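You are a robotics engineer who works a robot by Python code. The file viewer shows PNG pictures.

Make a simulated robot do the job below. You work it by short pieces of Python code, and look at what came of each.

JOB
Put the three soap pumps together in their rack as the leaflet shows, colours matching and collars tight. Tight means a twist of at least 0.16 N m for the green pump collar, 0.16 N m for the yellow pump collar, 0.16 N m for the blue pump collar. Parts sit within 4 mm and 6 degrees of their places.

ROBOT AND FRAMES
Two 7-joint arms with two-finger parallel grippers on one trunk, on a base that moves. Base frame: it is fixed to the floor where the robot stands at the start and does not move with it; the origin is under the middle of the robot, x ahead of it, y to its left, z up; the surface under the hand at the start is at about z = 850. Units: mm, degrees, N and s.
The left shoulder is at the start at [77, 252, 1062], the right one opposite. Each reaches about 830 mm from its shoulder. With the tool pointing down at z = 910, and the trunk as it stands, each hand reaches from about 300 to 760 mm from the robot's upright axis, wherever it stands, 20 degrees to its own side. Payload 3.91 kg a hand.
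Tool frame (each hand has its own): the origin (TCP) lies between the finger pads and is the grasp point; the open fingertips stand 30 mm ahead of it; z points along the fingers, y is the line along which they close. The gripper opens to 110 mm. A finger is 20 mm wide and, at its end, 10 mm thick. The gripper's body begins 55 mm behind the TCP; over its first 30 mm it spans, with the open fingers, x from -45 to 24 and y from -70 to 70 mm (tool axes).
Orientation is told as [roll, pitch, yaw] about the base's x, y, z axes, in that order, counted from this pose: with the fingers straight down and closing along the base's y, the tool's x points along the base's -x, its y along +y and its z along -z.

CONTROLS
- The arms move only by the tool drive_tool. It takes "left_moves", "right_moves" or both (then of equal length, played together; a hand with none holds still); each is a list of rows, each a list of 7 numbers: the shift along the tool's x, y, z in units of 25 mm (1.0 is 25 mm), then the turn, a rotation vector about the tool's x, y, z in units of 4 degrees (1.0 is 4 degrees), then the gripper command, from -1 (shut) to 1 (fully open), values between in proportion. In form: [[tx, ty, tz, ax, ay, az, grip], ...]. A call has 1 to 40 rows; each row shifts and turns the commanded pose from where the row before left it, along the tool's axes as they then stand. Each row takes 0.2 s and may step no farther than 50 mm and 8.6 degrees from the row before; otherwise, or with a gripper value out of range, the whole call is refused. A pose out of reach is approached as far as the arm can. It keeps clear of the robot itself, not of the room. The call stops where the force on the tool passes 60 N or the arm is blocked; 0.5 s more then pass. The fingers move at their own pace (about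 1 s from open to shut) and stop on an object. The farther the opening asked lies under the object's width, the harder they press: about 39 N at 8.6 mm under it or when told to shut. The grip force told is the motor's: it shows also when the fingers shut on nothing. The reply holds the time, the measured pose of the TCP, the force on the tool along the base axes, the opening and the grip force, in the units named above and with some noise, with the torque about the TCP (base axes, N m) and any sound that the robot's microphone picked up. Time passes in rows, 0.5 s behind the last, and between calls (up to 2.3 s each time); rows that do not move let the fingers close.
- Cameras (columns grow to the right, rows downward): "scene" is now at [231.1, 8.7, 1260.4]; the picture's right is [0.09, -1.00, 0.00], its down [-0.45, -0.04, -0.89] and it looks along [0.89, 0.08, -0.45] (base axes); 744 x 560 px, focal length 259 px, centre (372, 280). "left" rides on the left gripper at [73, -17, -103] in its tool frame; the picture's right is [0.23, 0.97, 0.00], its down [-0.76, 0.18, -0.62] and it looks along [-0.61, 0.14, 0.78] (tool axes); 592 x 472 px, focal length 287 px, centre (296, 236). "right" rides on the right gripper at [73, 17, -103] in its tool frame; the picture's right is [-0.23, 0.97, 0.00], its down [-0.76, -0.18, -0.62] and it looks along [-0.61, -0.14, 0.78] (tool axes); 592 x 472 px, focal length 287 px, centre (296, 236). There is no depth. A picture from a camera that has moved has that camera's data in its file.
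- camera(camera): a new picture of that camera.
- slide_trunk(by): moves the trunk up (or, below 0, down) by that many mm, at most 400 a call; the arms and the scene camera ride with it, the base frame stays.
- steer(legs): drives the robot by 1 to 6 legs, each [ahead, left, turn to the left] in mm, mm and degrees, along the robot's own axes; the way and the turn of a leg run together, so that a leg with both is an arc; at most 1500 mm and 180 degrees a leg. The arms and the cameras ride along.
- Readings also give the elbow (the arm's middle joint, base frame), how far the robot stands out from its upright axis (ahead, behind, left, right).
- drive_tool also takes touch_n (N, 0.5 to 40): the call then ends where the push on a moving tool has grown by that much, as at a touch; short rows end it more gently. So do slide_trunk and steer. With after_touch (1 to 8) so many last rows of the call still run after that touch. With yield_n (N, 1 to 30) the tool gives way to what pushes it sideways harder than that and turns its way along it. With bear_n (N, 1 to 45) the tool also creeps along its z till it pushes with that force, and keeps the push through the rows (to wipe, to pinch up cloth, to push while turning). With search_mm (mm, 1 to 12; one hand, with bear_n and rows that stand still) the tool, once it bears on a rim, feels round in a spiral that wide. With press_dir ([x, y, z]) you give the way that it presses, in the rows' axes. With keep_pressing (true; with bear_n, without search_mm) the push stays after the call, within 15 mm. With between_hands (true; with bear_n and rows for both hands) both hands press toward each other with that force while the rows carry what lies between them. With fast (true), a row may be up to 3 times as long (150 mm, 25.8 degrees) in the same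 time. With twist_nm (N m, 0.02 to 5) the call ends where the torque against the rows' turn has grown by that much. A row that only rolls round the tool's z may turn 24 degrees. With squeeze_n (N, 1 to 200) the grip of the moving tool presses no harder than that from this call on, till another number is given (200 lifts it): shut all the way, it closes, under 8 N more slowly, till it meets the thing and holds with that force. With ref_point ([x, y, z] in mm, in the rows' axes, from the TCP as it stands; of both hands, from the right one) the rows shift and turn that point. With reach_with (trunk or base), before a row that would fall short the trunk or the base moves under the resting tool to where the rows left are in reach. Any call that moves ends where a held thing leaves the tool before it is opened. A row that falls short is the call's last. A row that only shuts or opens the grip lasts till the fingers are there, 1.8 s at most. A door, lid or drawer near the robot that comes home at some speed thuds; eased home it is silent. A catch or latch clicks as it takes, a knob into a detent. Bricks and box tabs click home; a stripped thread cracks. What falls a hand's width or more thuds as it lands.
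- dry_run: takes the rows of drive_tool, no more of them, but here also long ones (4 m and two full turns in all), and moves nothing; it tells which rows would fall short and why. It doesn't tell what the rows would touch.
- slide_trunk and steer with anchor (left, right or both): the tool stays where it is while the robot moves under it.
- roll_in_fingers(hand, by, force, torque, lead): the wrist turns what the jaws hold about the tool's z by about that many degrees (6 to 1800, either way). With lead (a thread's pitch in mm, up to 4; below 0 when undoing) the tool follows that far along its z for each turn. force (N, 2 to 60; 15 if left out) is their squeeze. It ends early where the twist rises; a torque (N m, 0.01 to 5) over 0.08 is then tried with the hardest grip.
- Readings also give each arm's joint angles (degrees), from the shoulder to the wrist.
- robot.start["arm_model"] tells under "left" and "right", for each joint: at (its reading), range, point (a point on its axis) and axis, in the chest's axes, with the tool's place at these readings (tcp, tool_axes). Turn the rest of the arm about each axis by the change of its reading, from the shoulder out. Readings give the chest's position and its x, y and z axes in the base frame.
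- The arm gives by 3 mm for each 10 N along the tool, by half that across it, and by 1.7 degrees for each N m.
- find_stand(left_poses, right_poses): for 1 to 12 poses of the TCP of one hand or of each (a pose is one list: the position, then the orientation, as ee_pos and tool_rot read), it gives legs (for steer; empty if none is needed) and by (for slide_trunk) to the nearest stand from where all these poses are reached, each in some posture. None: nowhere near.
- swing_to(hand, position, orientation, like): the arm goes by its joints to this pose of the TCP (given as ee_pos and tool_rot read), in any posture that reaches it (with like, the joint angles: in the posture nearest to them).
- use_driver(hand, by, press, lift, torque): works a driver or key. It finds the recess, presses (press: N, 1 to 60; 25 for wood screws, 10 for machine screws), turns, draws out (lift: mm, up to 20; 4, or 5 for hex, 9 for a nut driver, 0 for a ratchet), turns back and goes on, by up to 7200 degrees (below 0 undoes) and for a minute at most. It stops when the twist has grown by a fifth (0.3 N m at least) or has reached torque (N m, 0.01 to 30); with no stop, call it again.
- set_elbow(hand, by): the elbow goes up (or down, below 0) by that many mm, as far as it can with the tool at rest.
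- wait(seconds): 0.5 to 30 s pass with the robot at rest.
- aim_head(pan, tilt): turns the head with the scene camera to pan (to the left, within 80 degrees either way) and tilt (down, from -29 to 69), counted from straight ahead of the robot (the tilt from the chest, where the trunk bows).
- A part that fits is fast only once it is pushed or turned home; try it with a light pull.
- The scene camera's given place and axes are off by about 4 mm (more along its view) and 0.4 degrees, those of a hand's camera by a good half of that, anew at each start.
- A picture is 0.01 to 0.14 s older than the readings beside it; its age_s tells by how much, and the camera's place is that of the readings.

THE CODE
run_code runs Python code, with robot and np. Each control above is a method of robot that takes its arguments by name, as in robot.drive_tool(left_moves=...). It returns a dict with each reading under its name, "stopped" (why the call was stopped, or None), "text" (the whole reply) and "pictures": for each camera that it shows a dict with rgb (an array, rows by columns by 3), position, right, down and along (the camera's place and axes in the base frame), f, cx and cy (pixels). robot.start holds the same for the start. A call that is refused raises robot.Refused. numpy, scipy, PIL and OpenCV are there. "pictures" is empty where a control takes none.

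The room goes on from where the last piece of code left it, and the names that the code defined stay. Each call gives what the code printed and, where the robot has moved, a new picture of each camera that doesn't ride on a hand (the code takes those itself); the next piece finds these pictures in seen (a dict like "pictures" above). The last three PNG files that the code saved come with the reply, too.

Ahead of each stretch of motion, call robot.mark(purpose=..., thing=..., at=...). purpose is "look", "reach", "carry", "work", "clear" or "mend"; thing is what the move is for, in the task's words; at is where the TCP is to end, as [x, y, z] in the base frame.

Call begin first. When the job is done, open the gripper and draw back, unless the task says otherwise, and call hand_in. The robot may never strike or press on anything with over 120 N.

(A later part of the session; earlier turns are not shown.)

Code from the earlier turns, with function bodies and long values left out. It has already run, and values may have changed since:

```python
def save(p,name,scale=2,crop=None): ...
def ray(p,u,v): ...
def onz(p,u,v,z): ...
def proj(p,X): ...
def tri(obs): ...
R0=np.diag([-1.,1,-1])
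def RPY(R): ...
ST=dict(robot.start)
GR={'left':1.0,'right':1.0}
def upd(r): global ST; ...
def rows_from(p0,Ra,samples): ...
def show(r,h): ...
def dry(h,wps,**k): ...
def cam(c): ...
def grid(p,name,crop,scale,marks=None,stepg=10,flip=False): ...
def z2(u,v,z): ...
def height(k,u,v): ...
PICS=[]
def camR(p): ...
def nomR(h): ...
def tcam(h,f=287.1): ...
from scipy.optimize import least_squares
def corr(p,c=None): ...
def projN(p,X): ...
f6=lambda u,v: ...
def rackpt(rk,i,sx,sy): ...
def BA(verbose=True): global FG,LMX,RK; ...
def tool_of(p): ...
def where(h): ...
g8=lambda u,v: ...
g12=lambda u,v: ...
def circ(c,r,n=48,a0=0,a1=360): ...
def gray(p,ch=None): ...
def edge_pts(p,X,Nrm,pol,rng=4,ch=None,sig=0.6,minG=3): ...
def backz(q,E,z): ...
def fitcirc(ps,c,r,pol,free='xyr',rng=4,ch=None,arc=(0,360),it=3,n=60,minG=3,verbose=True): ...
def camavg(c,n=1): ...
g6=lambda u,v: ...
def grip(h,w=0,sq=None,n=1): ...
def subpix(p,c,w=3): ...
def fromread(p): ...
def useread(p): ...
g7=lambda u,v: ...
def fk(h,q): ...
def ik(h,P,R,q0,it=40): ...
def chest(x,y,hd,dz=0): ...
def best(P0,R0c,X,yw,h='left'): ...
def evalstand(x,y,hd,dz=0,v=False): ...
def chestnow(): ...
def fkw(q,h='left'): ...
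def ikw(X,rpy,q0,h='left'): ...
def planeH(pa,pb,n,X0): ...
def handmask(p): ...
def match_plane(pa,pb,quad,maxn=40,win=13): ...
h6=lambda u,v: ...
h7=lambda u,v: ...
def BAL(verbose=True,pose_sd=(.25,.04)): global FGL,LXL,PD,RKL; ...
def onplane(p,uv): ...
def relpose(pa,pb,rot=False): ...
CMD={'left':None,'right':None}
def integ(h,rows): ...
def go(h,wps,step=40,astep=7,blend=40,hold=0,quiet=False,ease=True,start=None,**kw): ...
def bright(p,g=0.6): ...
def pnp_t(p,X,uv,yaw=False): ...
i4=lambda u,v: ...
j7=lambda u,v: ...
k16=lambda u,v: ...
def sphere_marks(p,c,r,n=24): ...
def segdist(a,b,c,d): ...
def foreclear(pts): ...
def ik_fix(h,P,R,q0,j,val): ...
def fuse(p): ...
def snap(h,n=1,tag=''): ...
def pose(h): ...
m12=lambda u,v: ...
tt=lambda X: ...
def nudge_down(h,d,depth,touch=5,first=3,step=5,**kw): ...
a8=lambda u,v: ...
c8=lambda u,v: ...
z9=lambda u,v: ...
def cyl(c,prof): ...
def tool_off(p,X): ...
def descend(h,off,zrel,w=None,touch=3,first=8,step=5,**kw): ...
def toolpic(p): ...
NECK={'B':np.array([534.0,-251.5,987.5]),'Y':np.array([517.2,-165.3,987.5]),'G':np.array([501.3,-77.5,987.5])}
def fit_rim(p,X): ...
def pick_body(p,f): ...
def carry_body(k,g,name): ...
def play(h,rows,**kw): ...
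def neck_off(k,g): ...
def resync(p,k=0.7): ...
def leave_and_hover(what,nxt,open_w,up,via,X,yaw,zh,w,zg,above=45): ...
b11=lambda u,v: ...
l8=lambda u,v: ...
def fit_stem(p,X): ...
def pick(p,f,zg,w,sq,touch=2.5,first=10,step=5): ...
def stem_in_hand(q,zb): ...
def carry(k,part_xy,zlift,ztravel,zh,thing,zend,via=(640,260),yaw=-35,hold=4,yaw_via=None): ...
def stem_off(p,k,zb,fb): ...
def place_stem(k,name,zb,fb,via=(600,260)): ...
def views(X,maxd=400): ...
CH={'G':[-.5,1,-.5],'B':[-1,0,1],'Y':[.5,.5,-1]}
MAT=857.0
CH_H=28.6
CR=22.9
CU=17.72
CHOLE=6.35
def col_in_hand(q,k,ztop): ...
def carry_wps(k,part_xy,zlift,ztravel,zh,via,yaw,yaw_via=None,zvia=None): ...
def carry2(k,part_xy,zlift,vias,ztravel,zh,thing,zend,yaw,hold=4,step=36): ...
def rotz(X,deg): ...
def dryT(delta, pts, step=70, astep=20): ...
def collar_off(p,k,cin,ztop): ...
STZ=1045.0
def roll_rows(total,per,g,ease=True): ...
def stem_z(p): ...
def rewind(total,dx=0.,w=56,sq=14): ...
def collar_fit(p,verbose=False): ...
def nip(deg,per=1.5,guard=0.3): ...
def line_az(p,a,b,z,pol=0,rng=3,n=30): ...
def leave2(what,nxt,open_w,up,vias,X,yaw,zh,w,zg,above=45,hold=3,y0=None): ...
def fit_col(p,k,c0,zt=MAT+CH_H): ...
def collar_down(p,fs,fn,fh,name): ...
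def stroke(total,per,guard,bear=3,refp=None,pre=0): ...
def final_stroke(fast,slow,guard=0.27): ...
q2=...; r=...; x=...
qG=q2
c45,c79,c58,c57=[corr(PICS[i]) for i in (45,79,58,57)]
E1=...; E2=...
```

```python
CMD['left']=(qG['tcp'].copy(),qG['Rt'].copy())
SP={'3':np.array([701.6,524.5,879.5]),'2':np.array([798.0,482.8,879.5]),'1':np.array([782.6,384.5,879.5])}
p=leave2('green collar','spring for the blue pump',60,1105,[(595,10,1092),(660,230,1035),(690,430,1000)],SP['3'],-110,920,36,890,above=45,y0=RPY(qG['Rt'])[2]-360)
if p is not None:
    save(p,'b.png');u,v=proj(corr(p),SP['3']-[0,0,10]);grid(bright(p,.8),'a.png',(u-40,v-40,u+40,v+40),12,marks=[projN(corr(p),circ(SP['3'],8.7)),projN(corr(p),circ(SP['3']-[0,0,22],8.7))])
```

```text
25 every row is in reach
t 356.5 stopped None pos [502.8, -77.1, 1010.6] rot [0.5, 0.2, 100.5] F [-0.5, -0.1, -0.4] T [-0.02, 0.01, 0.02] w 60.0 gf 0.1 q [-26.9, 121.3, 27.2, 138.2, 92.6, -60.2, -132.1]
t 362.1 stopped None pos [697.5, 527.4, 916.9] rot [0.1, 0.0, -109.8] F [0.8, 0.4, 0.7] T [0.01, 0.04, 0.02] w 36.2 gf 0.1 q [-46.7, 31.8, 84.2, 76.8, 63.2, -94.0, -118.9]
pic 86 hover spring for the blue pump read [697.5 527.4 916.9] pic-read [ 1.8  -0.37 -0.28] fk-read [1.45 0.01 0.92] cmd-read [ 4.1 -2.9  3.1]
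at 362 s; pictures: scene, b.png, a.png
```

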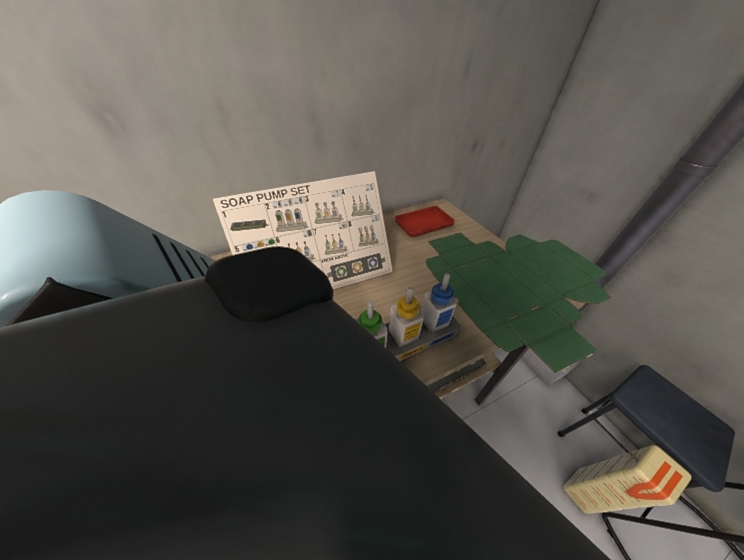

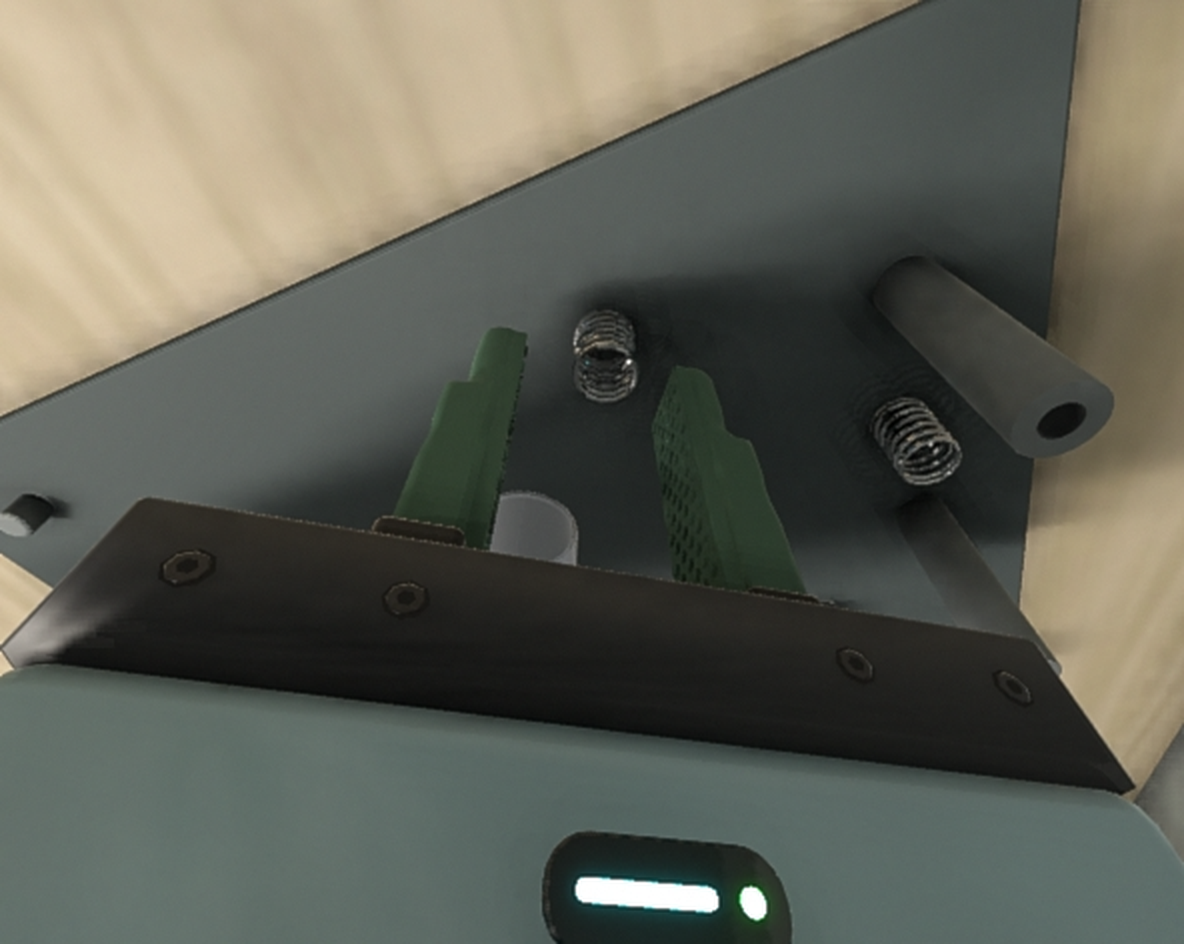

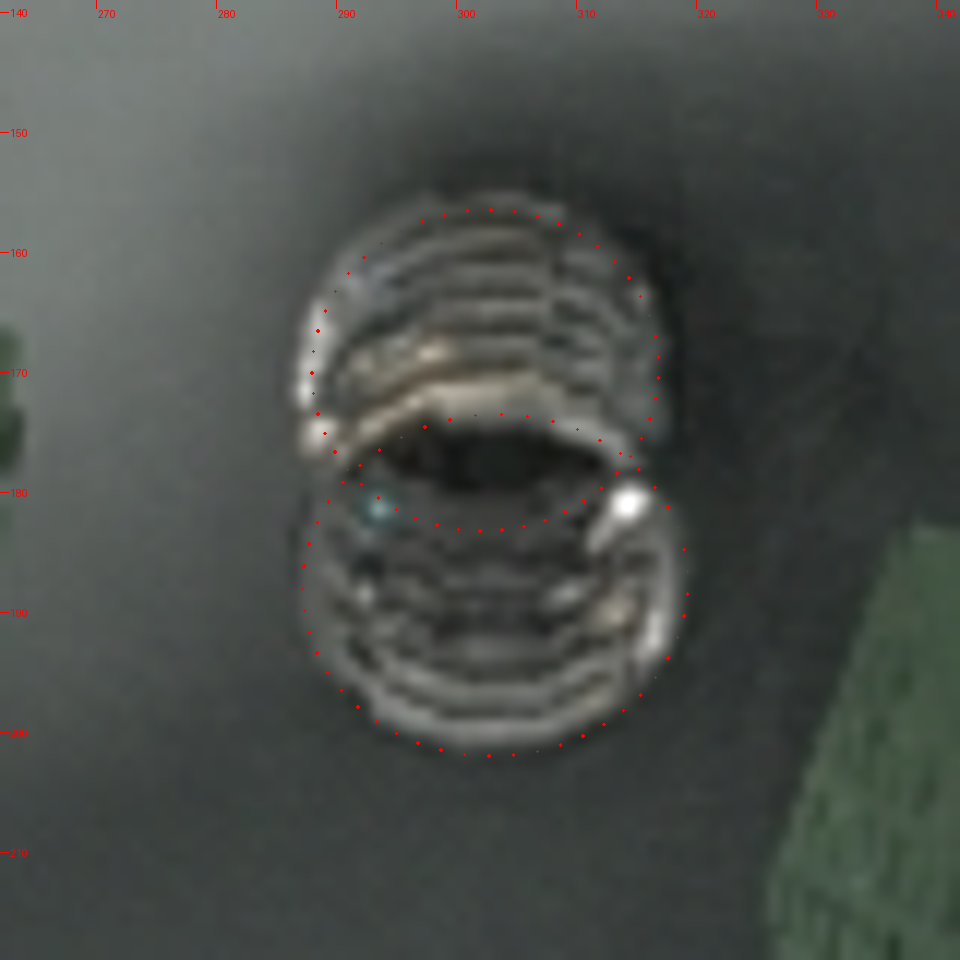

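```python
SR=9.0;SH=22.5
def fit_spring(p,c,zb_,pol=-1,rng=3,name='a.png'):
    q=corr(p);c=np.array(c[:2],float)
    for it in range(3):
        Es=[]
        for z,arc in [(zb_+0.9,(-75,75)),(zb_+SH-0.9,(115,245))]:
            cc=np.r_[c,z];a=np.degrees(np.arctan2(*(p['position']-cc)[[1,0]]))
            X=circ(cc,SR+.3,40,a+arc[0],a+arc[1]);Es.append(edge_pts(p,X,(X-cc)/(SR+.3),pol,rng if it==0 else 1.5,None,minG=1.5))
        def res(x): return np.concatenate([np.linalg.norm(backz(q,E,z)[:,:2]-x,axis=1)-SR for E,z in zip(Es,(zb_+.9,zb_+SH-.9)) if len(E)])
        o=least_squares(res,c,loss='cauchy',f_scale=.3);c=o.x
    u,v=proj(q,[*c,zb_+11]);grid(bright(p,.8),name,(u-40,v-40,u+40,v+40),10,marks=Es)
    print('spring',c,[len(E) for E in Es],np.median(np.abs(o.fun)).round(2));return np.r_[c,zb_+SH]
f=fit_spring(p,SP['3'],MAT)
if np.linalg.norm(f[:2]-SP['3'][:2])<2:
    q=pick(p,f,890,32,8,touch=2.5,first=8,step=5)
    if q is not None:
        zs=MAT-q['tcp'][2];sin_=fit_spring(toolpic(q),[0,-.5],zs,name='b.png');print(zs)
```

```text
spring [701.54 525.13] [39, 40] 0.18
t 364.0 stopped None pos [700.3, 525.8, 891.5] rot [0.1, 0.0, -109.8] F [-0.2, -0.3, -0.3] T [-0.02, -0.01, 0.01] w 32.7 gf 0.0 q [-44.5, 32.1, 81.1, 74.2, 61.9, -91.0, -119.6]
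t 365.3 stopped None pos [700.4, 523.6, 891.5] rot [-0.2, 0.0, -109.7] F [0.3, -1.2, -0.6] T [0.03, 0.01, 0.0] w 18.0 gf 5.7 q [-44.5, 32.3, 80.9, 74.2, 61.9, -91.2, -119.4]
pic 87 held read [700.4 523.6 891.5] pic-read [ 1.38 -0.82 -1.11] fk-read [ 2.41  0.57 -0.15] cmd-read [ 3.82 -0.61  1.39]
spring [-0.09 -0.24] [32, 35] 0.33
-34.08088265358526
at 365 s; pictures: scene, a.png, b.png
```

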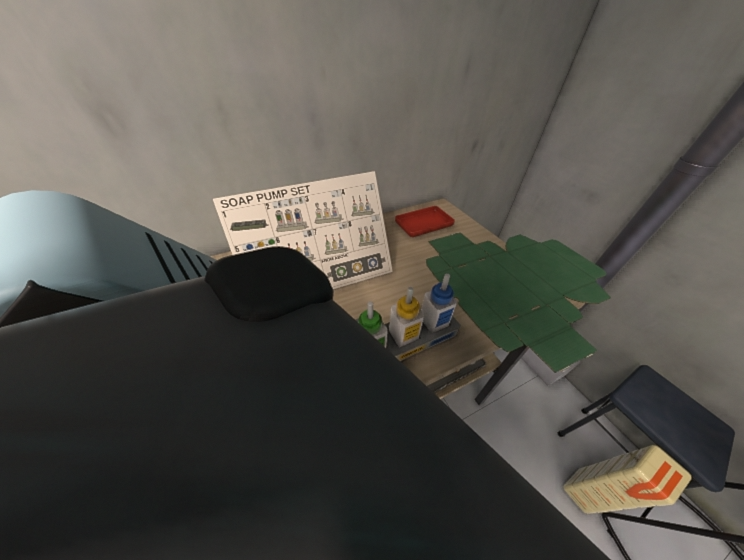

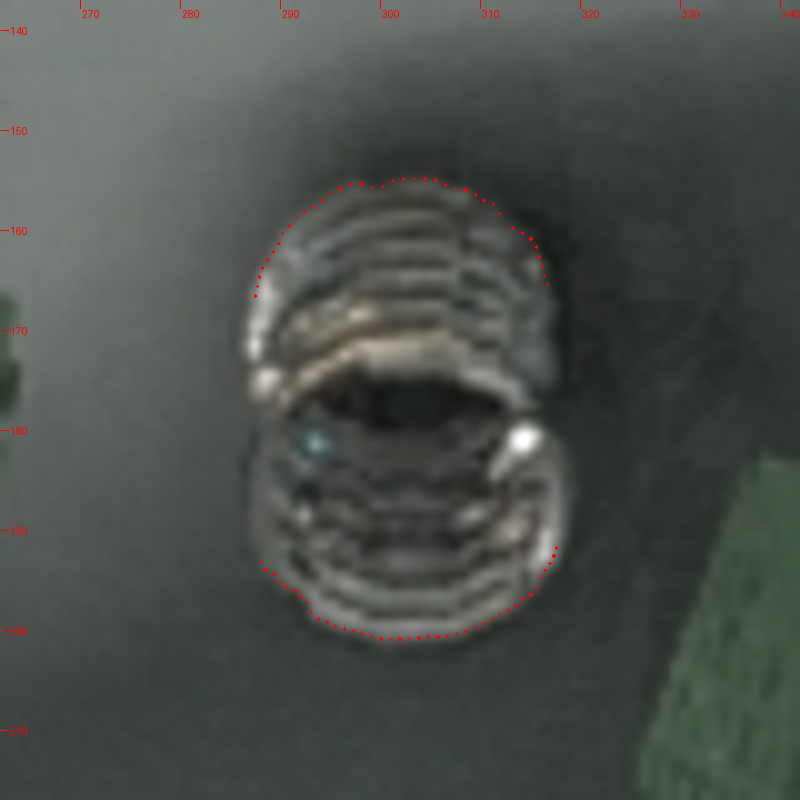

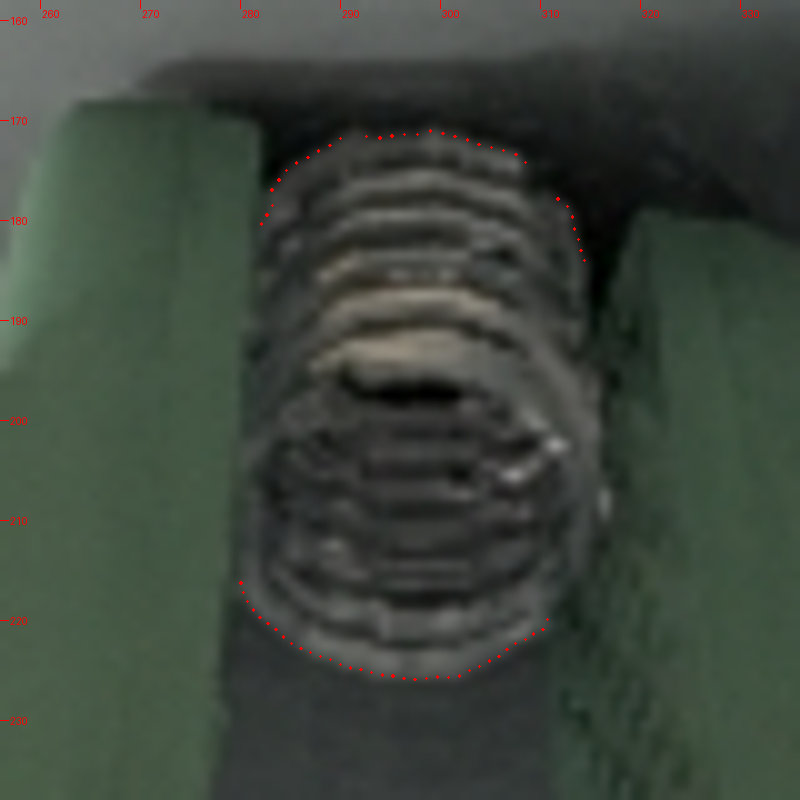

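```python
resync(q,.5)
p=carry2('B',sin_[:2],975,[(690,420,1015),(660,200,1060),(610,-70,1120)],1130,1096,'spring for the blue pump',1040,-90)
def stem_fit(p,k,name='a.png',c0=(0,-.4)):
    tp=toolpic(p);zt=p['tcp'][2]
    fc,Ec=fitcirc(tp,[c0[0],c0[1],1006-zt],CU,0,free='xy',rng=6,arc=(-110,110),verbose=False)
    fb1,Eb=fitcirc(tp,[fc[0],fc[1],1006-CH_H-zt],CR,-1,free='xy',rng=5,arc=(-75,75),ch=CH[k])
    fh,Eh=fitcirc(tp,[fb1[0],fb1[1],1006-zt],CHOLE,+1,free='xy',rng=2.5,arc=(-80,80),ch=CH[k])
    # stem flanks near its top
    q=corr(tp);z=1036-zt;ys=[];Es=[]
    d=np.r_[fh[:2]-q['position'][:2],0];d/=np.linalg.norm(d);nn=np.array([-d[1],d[0],0])
    for s in (1,-1):
        X=np.array([[fh[0],fh[1],z+dz] for dz in np.linspace(-8,5,20)])+s*5.45*nn
        E=edge_pts(tp,X,np.tile(s*nn,(20,1)),0,4,None,minG=1.5);Es.append(E)
        w=[]
        for u,v in E:
            o,dd=ray(q,u,v);t=((np.r_[fh[:2],0]-o)@d)/(dd@d);w.append((o+t*dd-np.r_[fh[:2],0])@nn)
        ys.append(np.median(w) if len(w) else np.nan)
    ft,Et=fitcirc(tp,[*(fh[:2]+np.mean(ys)*nn[:2]),STZ-zt-.4],5.3,0,free='xy',rng=2.5,arc=(-70,70),minG=1.5)
    print('flanks',np.round(ys,2),'stem side offset',np.mean(ys).round(2))
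    grid(bright(p,.7),name,(255,100,340,200),10,marks=Eb+Eh+Es+Et)
    return fb1,fh,ft,np.mean(ys)*nn[:2]
if p is not None: fb1,fh,ft,so=stem_fit(p,'B')
```

```text
29 every row is in reach
t 371.8 stopped None pos [538.2, -249.3, 1096.9] rot [-0.1, 0.1, -89.8] F [-0.2, 0.3, 0.5] T [-0.02, -0.01, -0.01] w 18.0 gf 6.8 q [-52.2, 136.2, 65.2, 99.9, 106.2, -80.1, 22.9]
pic 88 spring for the blue pump hover read [ 538.2 -249.3 1096.9] pic-read [-0.2  -1.59 -2.85] fk-read [ 0.64 -0.93 -1.39] cmd-read [-3.16 -2.29 -0.9 ]
circle [   0.09   -4.42 -118.09   22.9 ] n [60] mad 0.149
circle [ -0.21  -4.53 -89.49   6.35] n [60] mad 0.056
circle [  0.09  -4.68 -50.89   5.3 ] n [48] mad 0.133
flanks [ 5.53 -5.58] stem side offset -0.02
at 372 s; pictures: scene, a.png
```

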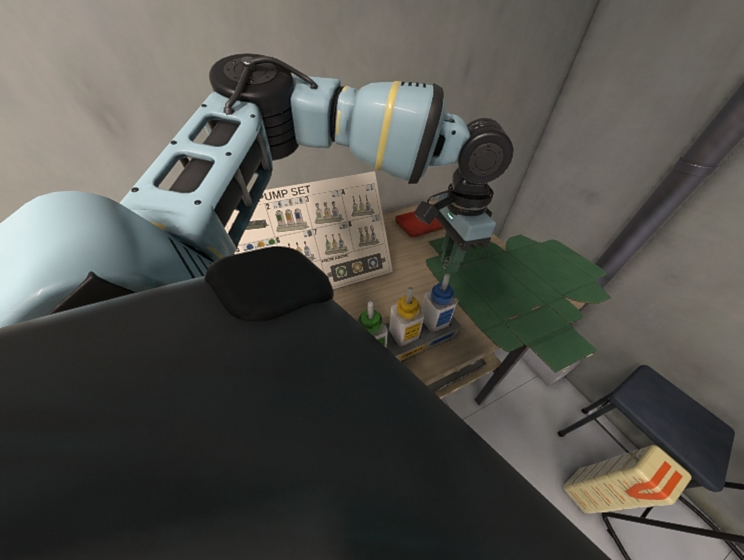

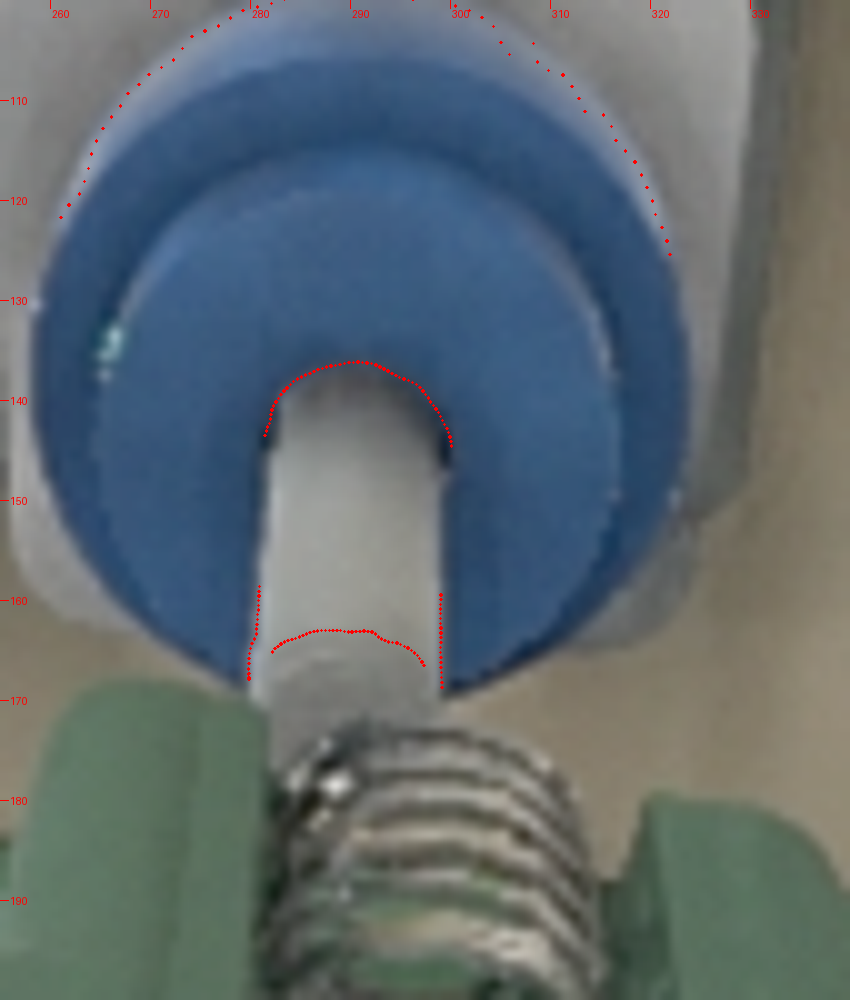

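```python
sin2=fit_spring(toolpic(p),sin_,zs,pol=0,rng=2,name='b.png')
tgt=(fh[:2]+so)*.5+ft[:2]*.5
off=p['Rt']@R0@np.r_[tgt-sin_[:2],0];lag=CMD['left'][0]-p['tcp'];off[:2]-=0.3*np.clip(lag[:2],-3,3)
a,R_=CMD['left'];dz=p['tcp'][2]-1083
r=play('left',rows_from(a,R_,[(a+off*.6-[0,0,dz*.35],R_,-1),(a+off-[0,0,dz*.8],R_,-1),(a+off-[0,0,dz],R_,-1)]))
p2=snap('left',tag='spring over stem');fb1,fh,ft,so=stem_fit(p2,'B')
```

```text
spring [-0.15  0.02] [37, 32] 0.21
t 372.7 stopped None pos [532.4, -249.0, 1082.9] rot [-0.1, 0.1, -89.8] F [0.1, 0.1, 0.0] T [0.0, -0.02, 0.01] w 18.0 gf 6.2 q [-53.0, 136.5, 64.5, 101.0, 105.2, -78.5, 24.1]
pic 89 spring over stem read [ 532.4 -249.  1082.9] pic-read [ 1.04 -1.5  -1.49] fk-read [ 0.98 -0.94  0.64] cmd-read [-0.84 -2.2   0.62]
circle [   0.29    0.99 -105.21   22.9 ] n [60] mad 0.072
circle [ -0.17   1.03 -76.61   6.35] n [60] mad 0.045
circle [  0.74   1.09 -38.01   5.3 ] n [52] mad 0.11
flanks [ 5.5  -5.84] stem side offset -0.17
at 373 s; pictures: scene, b.png, a.png
```

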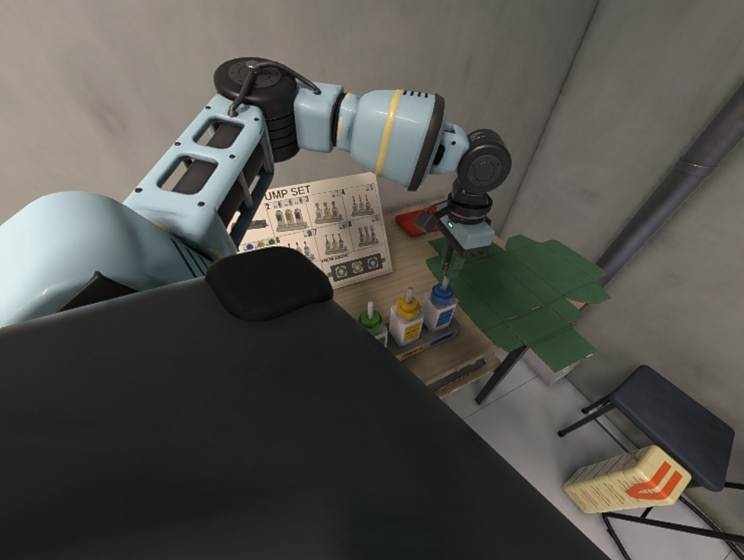

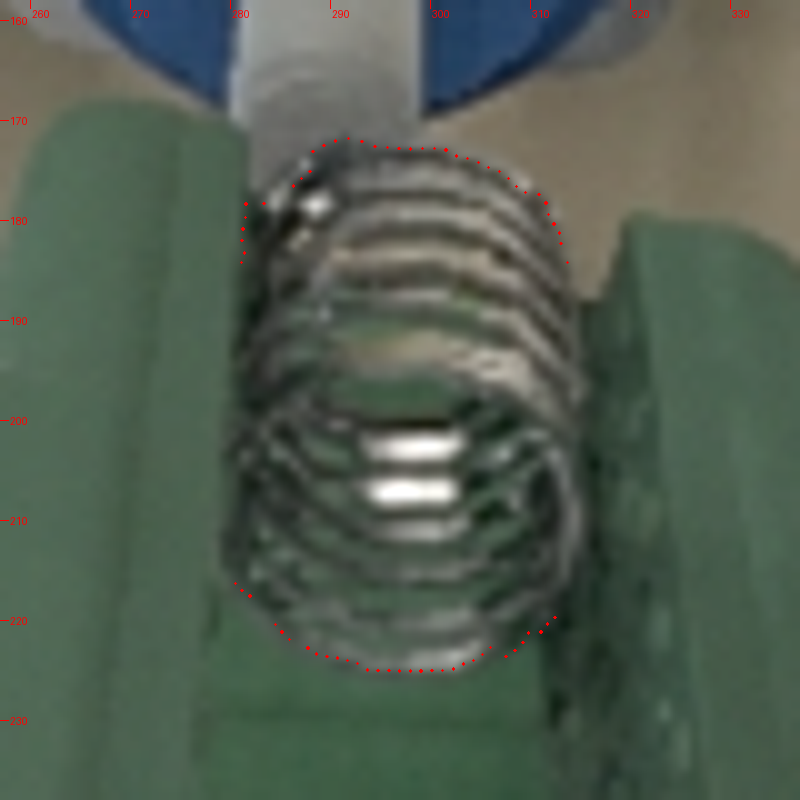

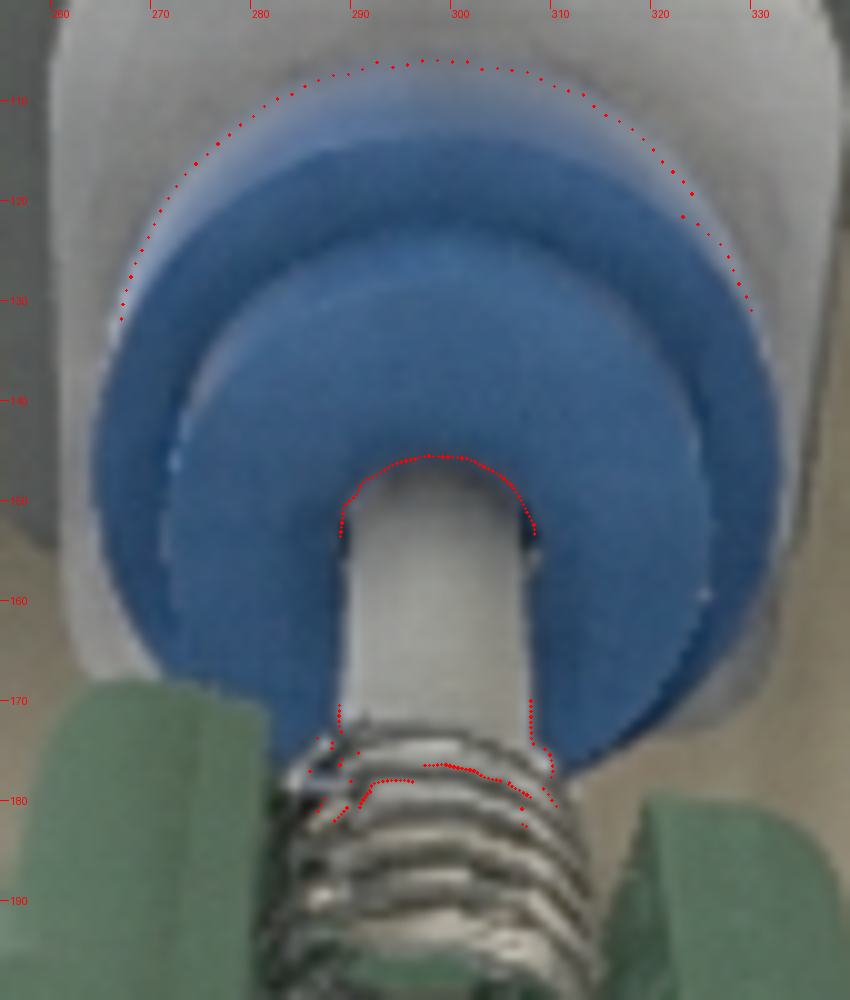

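```python
off=p2['Rt']@R0@np.r_[fh[:2]+so-np.array([-.1,-.15]),0]*0.85
r=descend('left',off,46,touch=2,first=3,step=4)
q=snap('left',tag='spring on blue');grid(bright(q,.7),'a.png',(230,120,370,260),6);print(q['tcp'],'spring bottom',q['tcp'][2]+zs)
```

```text
t 374.3 stopped stopped in row 5 (left hand): the force on the tool changed by as much as was asked; the commanded pose now lies on the row's line, as far along as the tool got pos [534.5, -249.2, 1079.1] rot [-0.1, 0.1, -89.8] F [-0.1, 0.1, -0.5] T [0.01, -0.01, -0.01] w 18.0 gf 6.5 q [-53.3, 136.3, 64.1, 101.0, 104.9, -78.0, 23.9]
pic 90 spring on blue read [ 534.5 -249.2 1079.1] pic-read [ 0.23 -0.47 -0.68] fk-read [ 1.02  0.06 -0.14] cmd-read [-2.07 -1.97 -0.28]
[ 534.91 -249.34 1078.82] spring bottom 1044.7429648671991
at 374 s; pictures: scene, a.png
```

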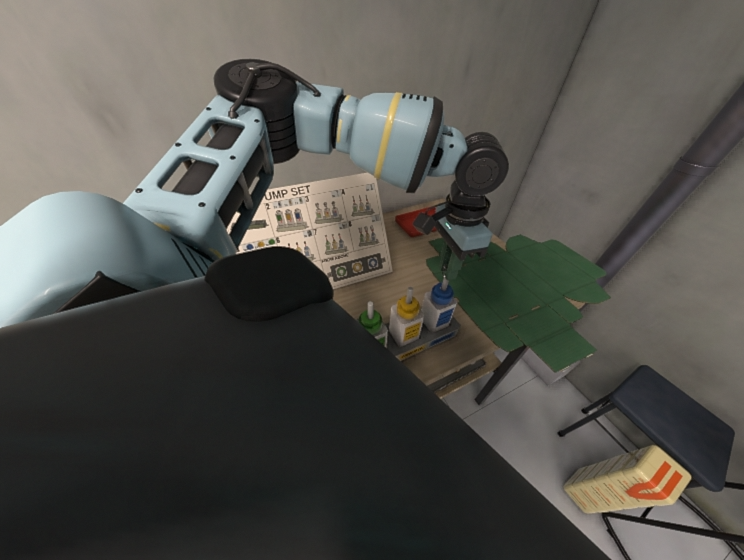

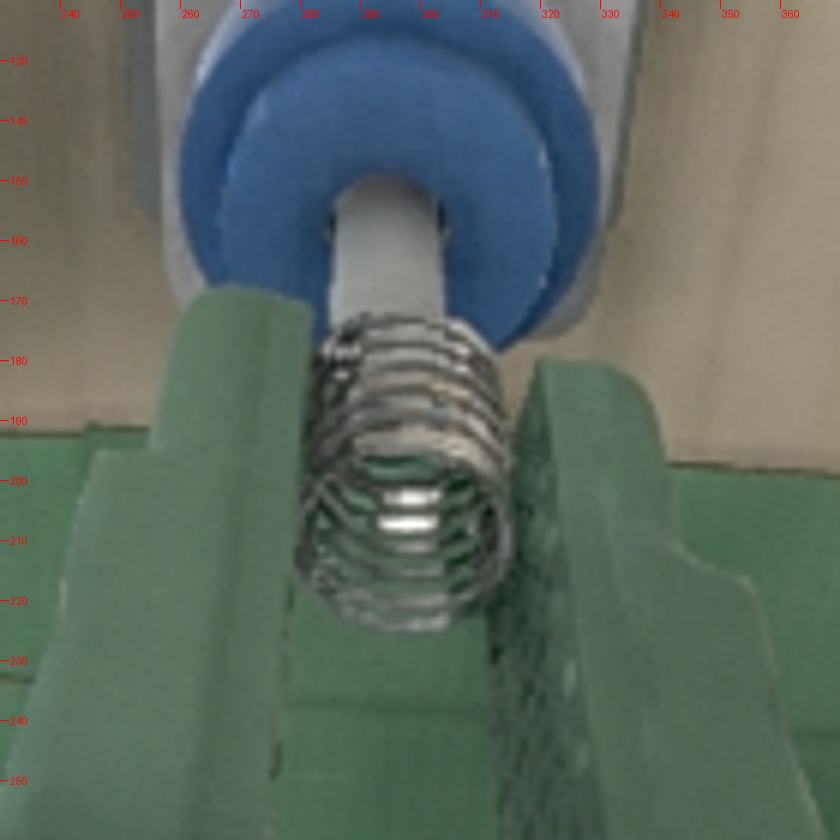

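```python
fb1,fh,ft,so=stem_fit(q,'B')
tp=toolpic(q);print(ST['chest position'],ST['chest axes'])
def stem_side(p,fh,z0,z1):
    tp=toolpic(p);zt=p['tcp'][2];q=corr(tp);ys=[]
    d=np.r_[fh[:2]-q['position'][:2],0];d/=np.linalg.norm(d);nn=np.array([-d[1],d[0],0])
    for s in (1,-1):
        X=np.array([[fh[0],fh[1],z-zt] for z in np.linspace(z0,z1,20)])+s*5.45*nn
        E=edge_pts(tp,X,np.tile(s*nn,(20,1)),0,3,None,minG=1.5);w=[]
        for u,v in E:
            o,dd=ray(q,u,v);t=((np.r_[fh[:2],0]-o)@d)/(dd@d);w.append((o+t*dd-np.r_[fh[:2],0])@nn)
        ys.append(np.median(w) if len(w) else np.nan)
    return np.mean(ys),nn
print(stem_side(q,fh,1012,1022))
```

```text
circle [   1.42   -1.43 -101.42   22.9 ] n [60] mad 0.141
circle [  1.15  -1.36 -72.82   6.35] n [60] mad 0.045
circle [  0.49  -1.72 -34.22   5.3 ] n [51] mad 0.183
flanks [ 5.45 -5.9 ] stem side offset -0.22
[99.5, 52.7, 1239.5] [[0.4586, -0.8577, -0.2326], [0.8818, 0.4716, 0.0], [0.1097, -0.2051, 0.9726]]
(np.float64(0.13824425099811588), array([-0.22,  0.98,  0.  ]))
at 374 s; pictures: a.png
```

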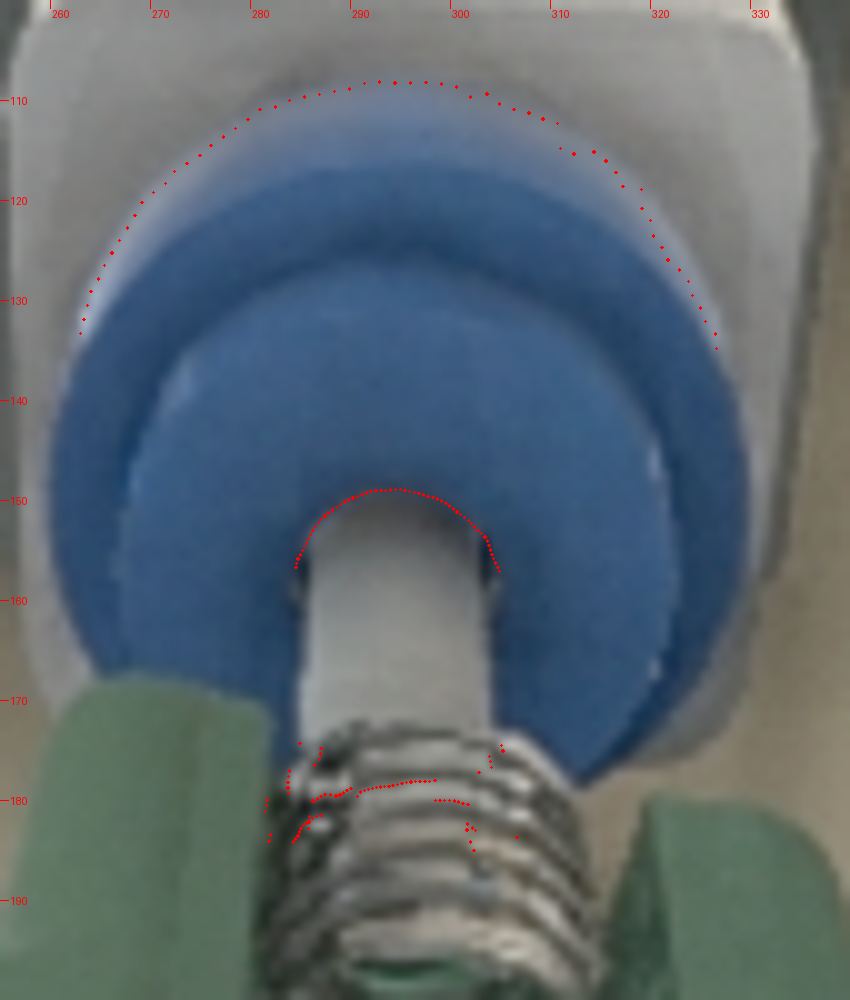

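```python
def slide_on(off,zrel,touch=2,up=0.0,first=2.0,step=4,settle=1,**kw):
    a,R=CMD['left'];d=np.array([off[0],off[1],0]);g=GR['left']
    smp=[(a+d*.6+[0,0,up],R,g),(a+d+[0,0,up],R,g)]+[(a+d+[0,0,up],R,g)]*settle+[(a+d-[0,0,first],R,g)]
    n=int(np.ceil((zrel-first)/step));smp+=[(a+d-[0,0,first+(zrel-first)*(i+1)/n],R,g) for i in range(n)]
    rows=rows_from(a,R,smp)
    r=upd(robot.drive_tool(left_moves=rows,touch_n=touch,**kw));integ('left',rows)
    if r['stopped']: CMD['left']=(np.array([CMD['left'][0][0],CMD['left'][0][1],pose('left')[0][2]]),CMD['left'][1])
    show(r,'left');return r
off=q['Rt']@R0@np.r_[1.25,-1.1,0]
r=slide_on(off,42,up=.6)
q=snap('left',tag='spring on blue');grid(bright(q,.7),'a.png',(230,120,370,260),6);print(q['tcp'],'spring bottom',q['tcp'][2]+zs)
```

```text
t 377.9 stopped stopped in row 14 (left hand): the force on the tool changed by as much as was asked; the commanded pose now lies on the row's line, as far along as the tool got pos [532.1, -250.8, 1040.2] rot [-0.1, 0.2, -89.8] F [-0.6, -0.8, 0.1] T [0.0, 0.02, -0.02] w 18.0 gf 6.4 q [-56.6, 137.3, 61.6, 101.2, 102.1, -73.3, 25.0]
pic 91 spring on blue read [ 532.1 -250.8 1040.2] pic-read [-0.64 -1.2  -0.95] fk-read [ 0.64  0.01 -1.53] cmd-read [-0.77 -1.62 -0.83]
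[ 532.1  -251.2  1039.37] spring bottom 1005.2906764010062
at 378 s; pictures: scene, a.png
```

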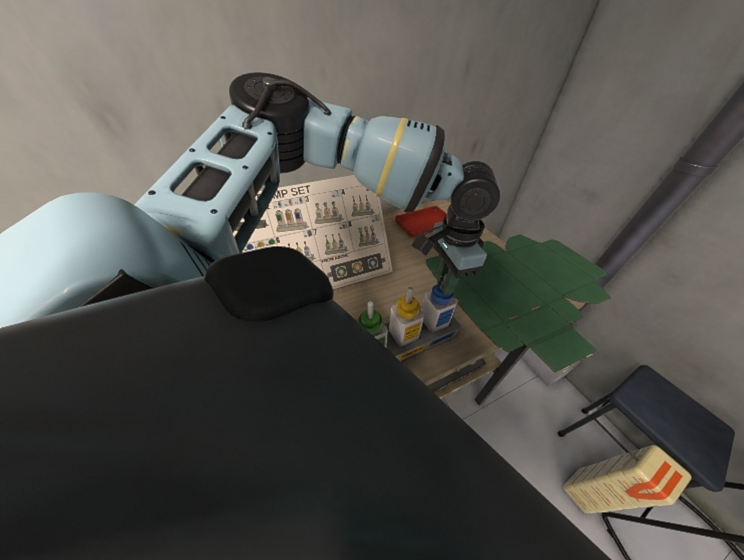

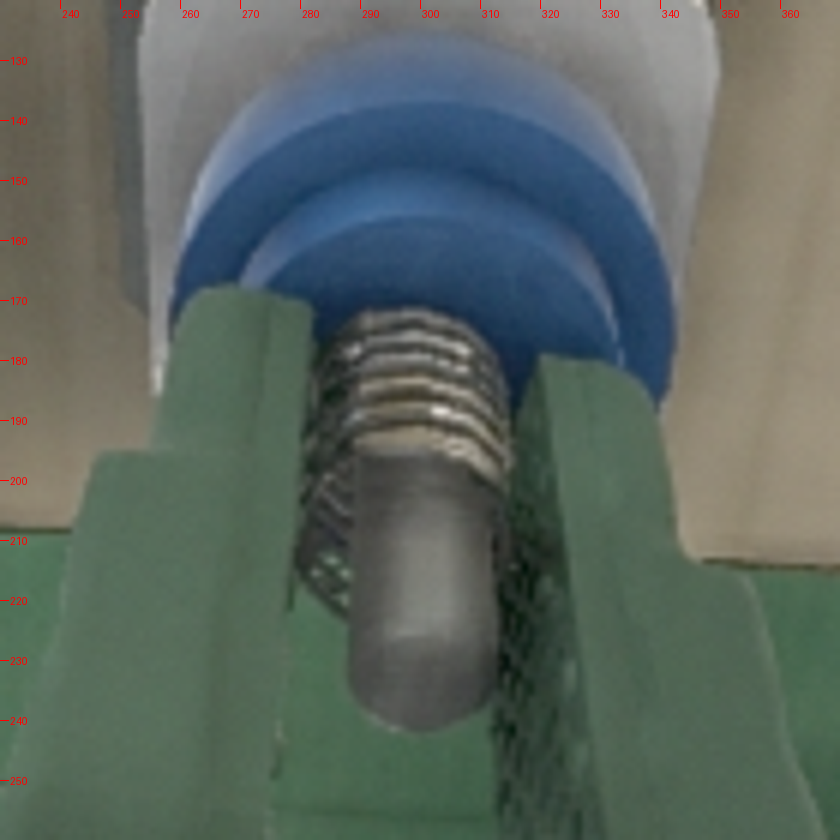

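```python
resync(q,.6)
p=leave2('spring on the blue pump','spring for the yellow pump',34,1105,[(610,-60,1095),(680,220,1050),(755,410,1010)],SP['2'],-80,921,34,890,above=62,hold=4)
if p is not None:
    save(p,'c.png');f=fit_spring(p,SP['2'],MAT)
```

```text
26 every row is in reach
t 378.4 stopped None pos [532.1, -250.8, 1040.2] rot [-0.1, 0.2, -89.8] F [0.1, 0.2, 0.6] T [0.02, -0.02, -0.04] w 33.9 gf 0.0 q [-56.6, 137.3, 61.6, 101.2, 102.1, -73.3, 25.0]
t 384.3 stopped None pos [795.9, 482.7, 920.3] rot [0.0, -0.1, -79.6] F [0.0, -0.6, -0.5] T [-0.03, 0.0, 0.0] w 33.9 gf 0.0 q [-45.7, 49.5, 75.1, 60.3, 68.2, -88.5, -85.1]
pic 92 hover spring for the yellow pump read [795.9 482.7 920.3] pic-read [ 0.93  0.85 -0.11] fk-read [-0.03 -0.56 -0.18] cmd-read [2.1 0.1 0.7]
spring [798.12 483.  ] [35, 40] 0.11
at 384 s; pictures: scene, c.png, a.png
```

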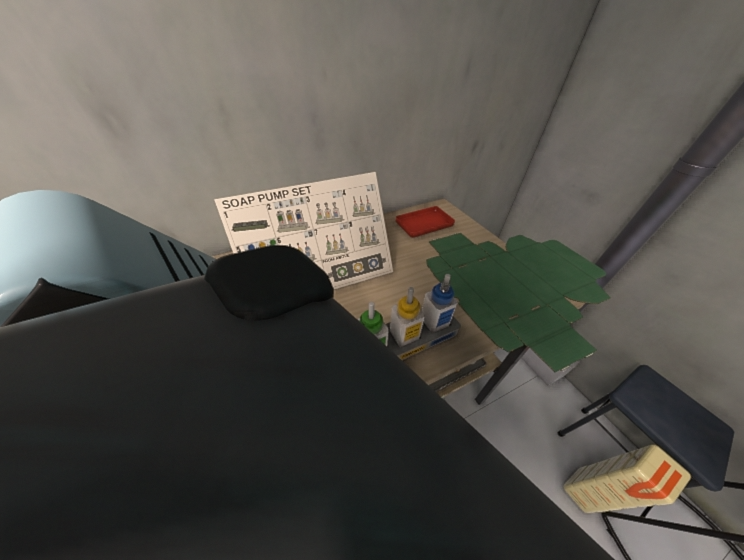

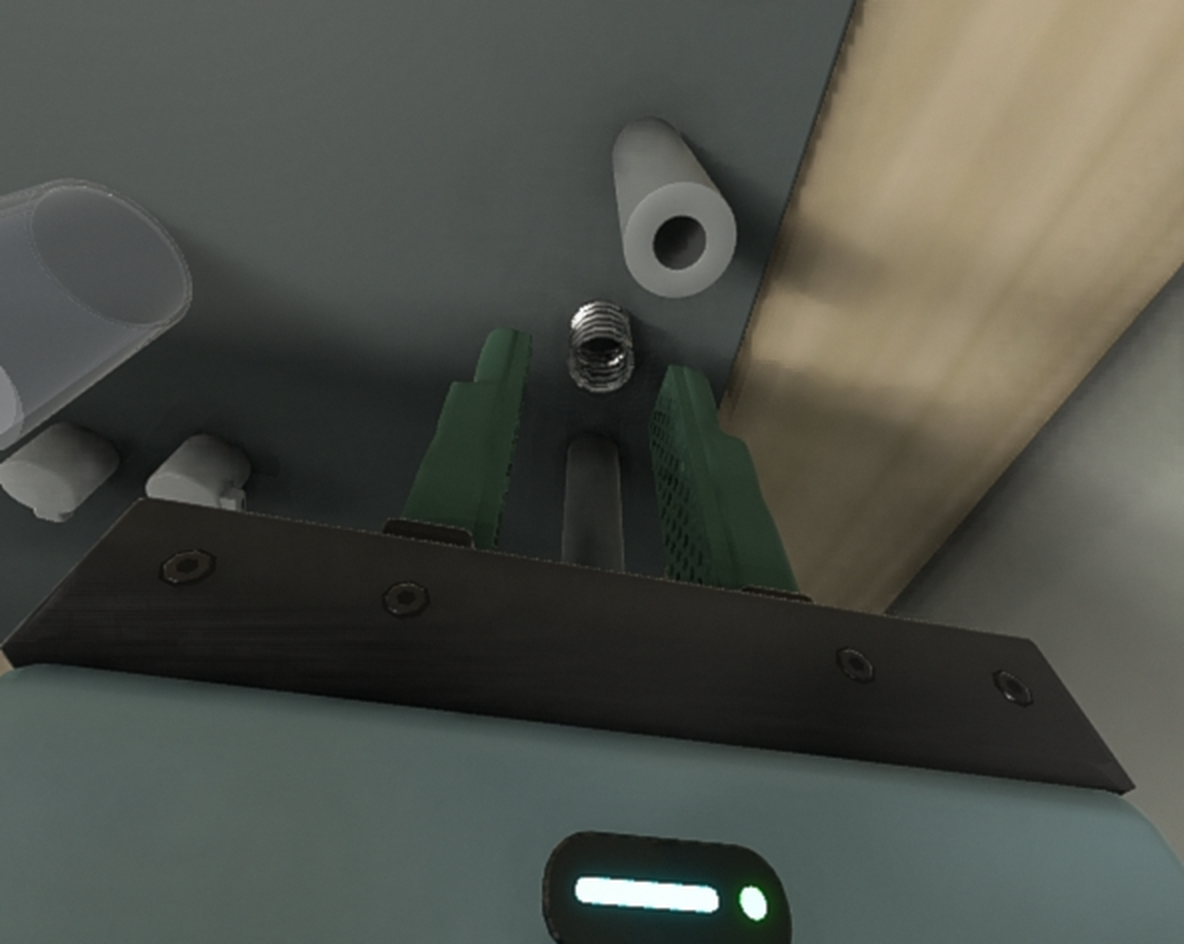

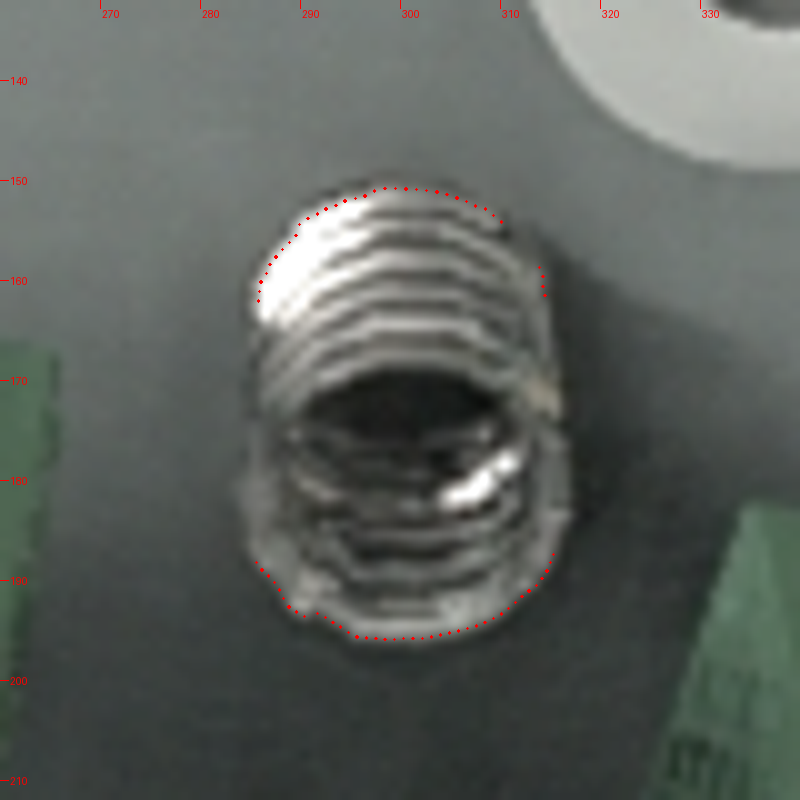

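```python
q=pick(p,f,890,31,8,touch=2.5,first=8,step=5)
if q is not None:
    zs=MAT-q['tcp'][2];sin_=fit_spring(toolpic(q),[0,-.5],zs,name='b.png');print(zs)
    if 17<ST['left_width']<19.5 and np.abs(sin_[:2]).max()<3:
        p=carry2('Y',sin_[:2],985,[(750,400,1025),(670,200,1065),(600,-20,1120)],1130,1093,'spring for the yellow pump',1040,-80,hold=5)
        if p is not None: fb1,fh,ft,so=stem_fit(p,'Y')
```

```text
t 386.3 stopped None pos [797.1, 483.3, 889.9] rot [-0.1, 0.0, -79.7] F [0.4, 0.6, -0.8] T [0.03, -0.01, -0.02] w 31.3 gf 0.1 q [-42.0, 50.1, 70.5, 55.9, 67.5, -84.9, -87.0]
t 387.7 stopped None pos [797.0, 483.4, 889.8] rot [-0.1, 0.0, -79.7] F [0.2, 0.7, 0.0] T [0.0, -0.01, 0.01] w 17.8 gf 7.8 q [-42.0, 50.1, 70.5, 55.9, 67.5, -84.9, -87.0]
pic 93 held read [797.  483.4 889.8] pic-read [ 1.35  1.19 -0.79] fk-read [ 1.34 -0.25 -0.05] cmd-read [ 2.97 -0.29  1.  ]
spring [ 0.88 -0.04] [23, 39] 0.14
-32.51921787117453
27 every row is in reach
t 394.0 stopped None pos [517.2, -162.2, 1094.9] rot [-0.1, 0.0, -79.7] F [-0.5, 0.4, -0.1] T [-0.01, 0.0, 0.02] w 17.8 gf 8.1 q [-49.7, 123.1, 66.4, 120.4, 102.2, -82.2, 41.9]
pic 94 spring for the yellow pump hover read [ 517.2 -162.2 1094.9] pic-read [ 0.16 -0.91 -2.43] fk-read [-0.93  0.38 -0.54] cmd-read [-0.59 -1.96 -1.9 ]
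circle [   1.42   -0.41 -116.51   22.9 ] n [60] mad 0.075
circle [  1.21  -0.32 -87.91   6.35] n [60] mad 0.027
circle [  0.81   0.04 -49.31   5.3 ] n [46] mad 0.176
flanks [ 6.1  -5.03] stem side offset 0.54
at 394 s; pictures: scene, b.png, a.png
```

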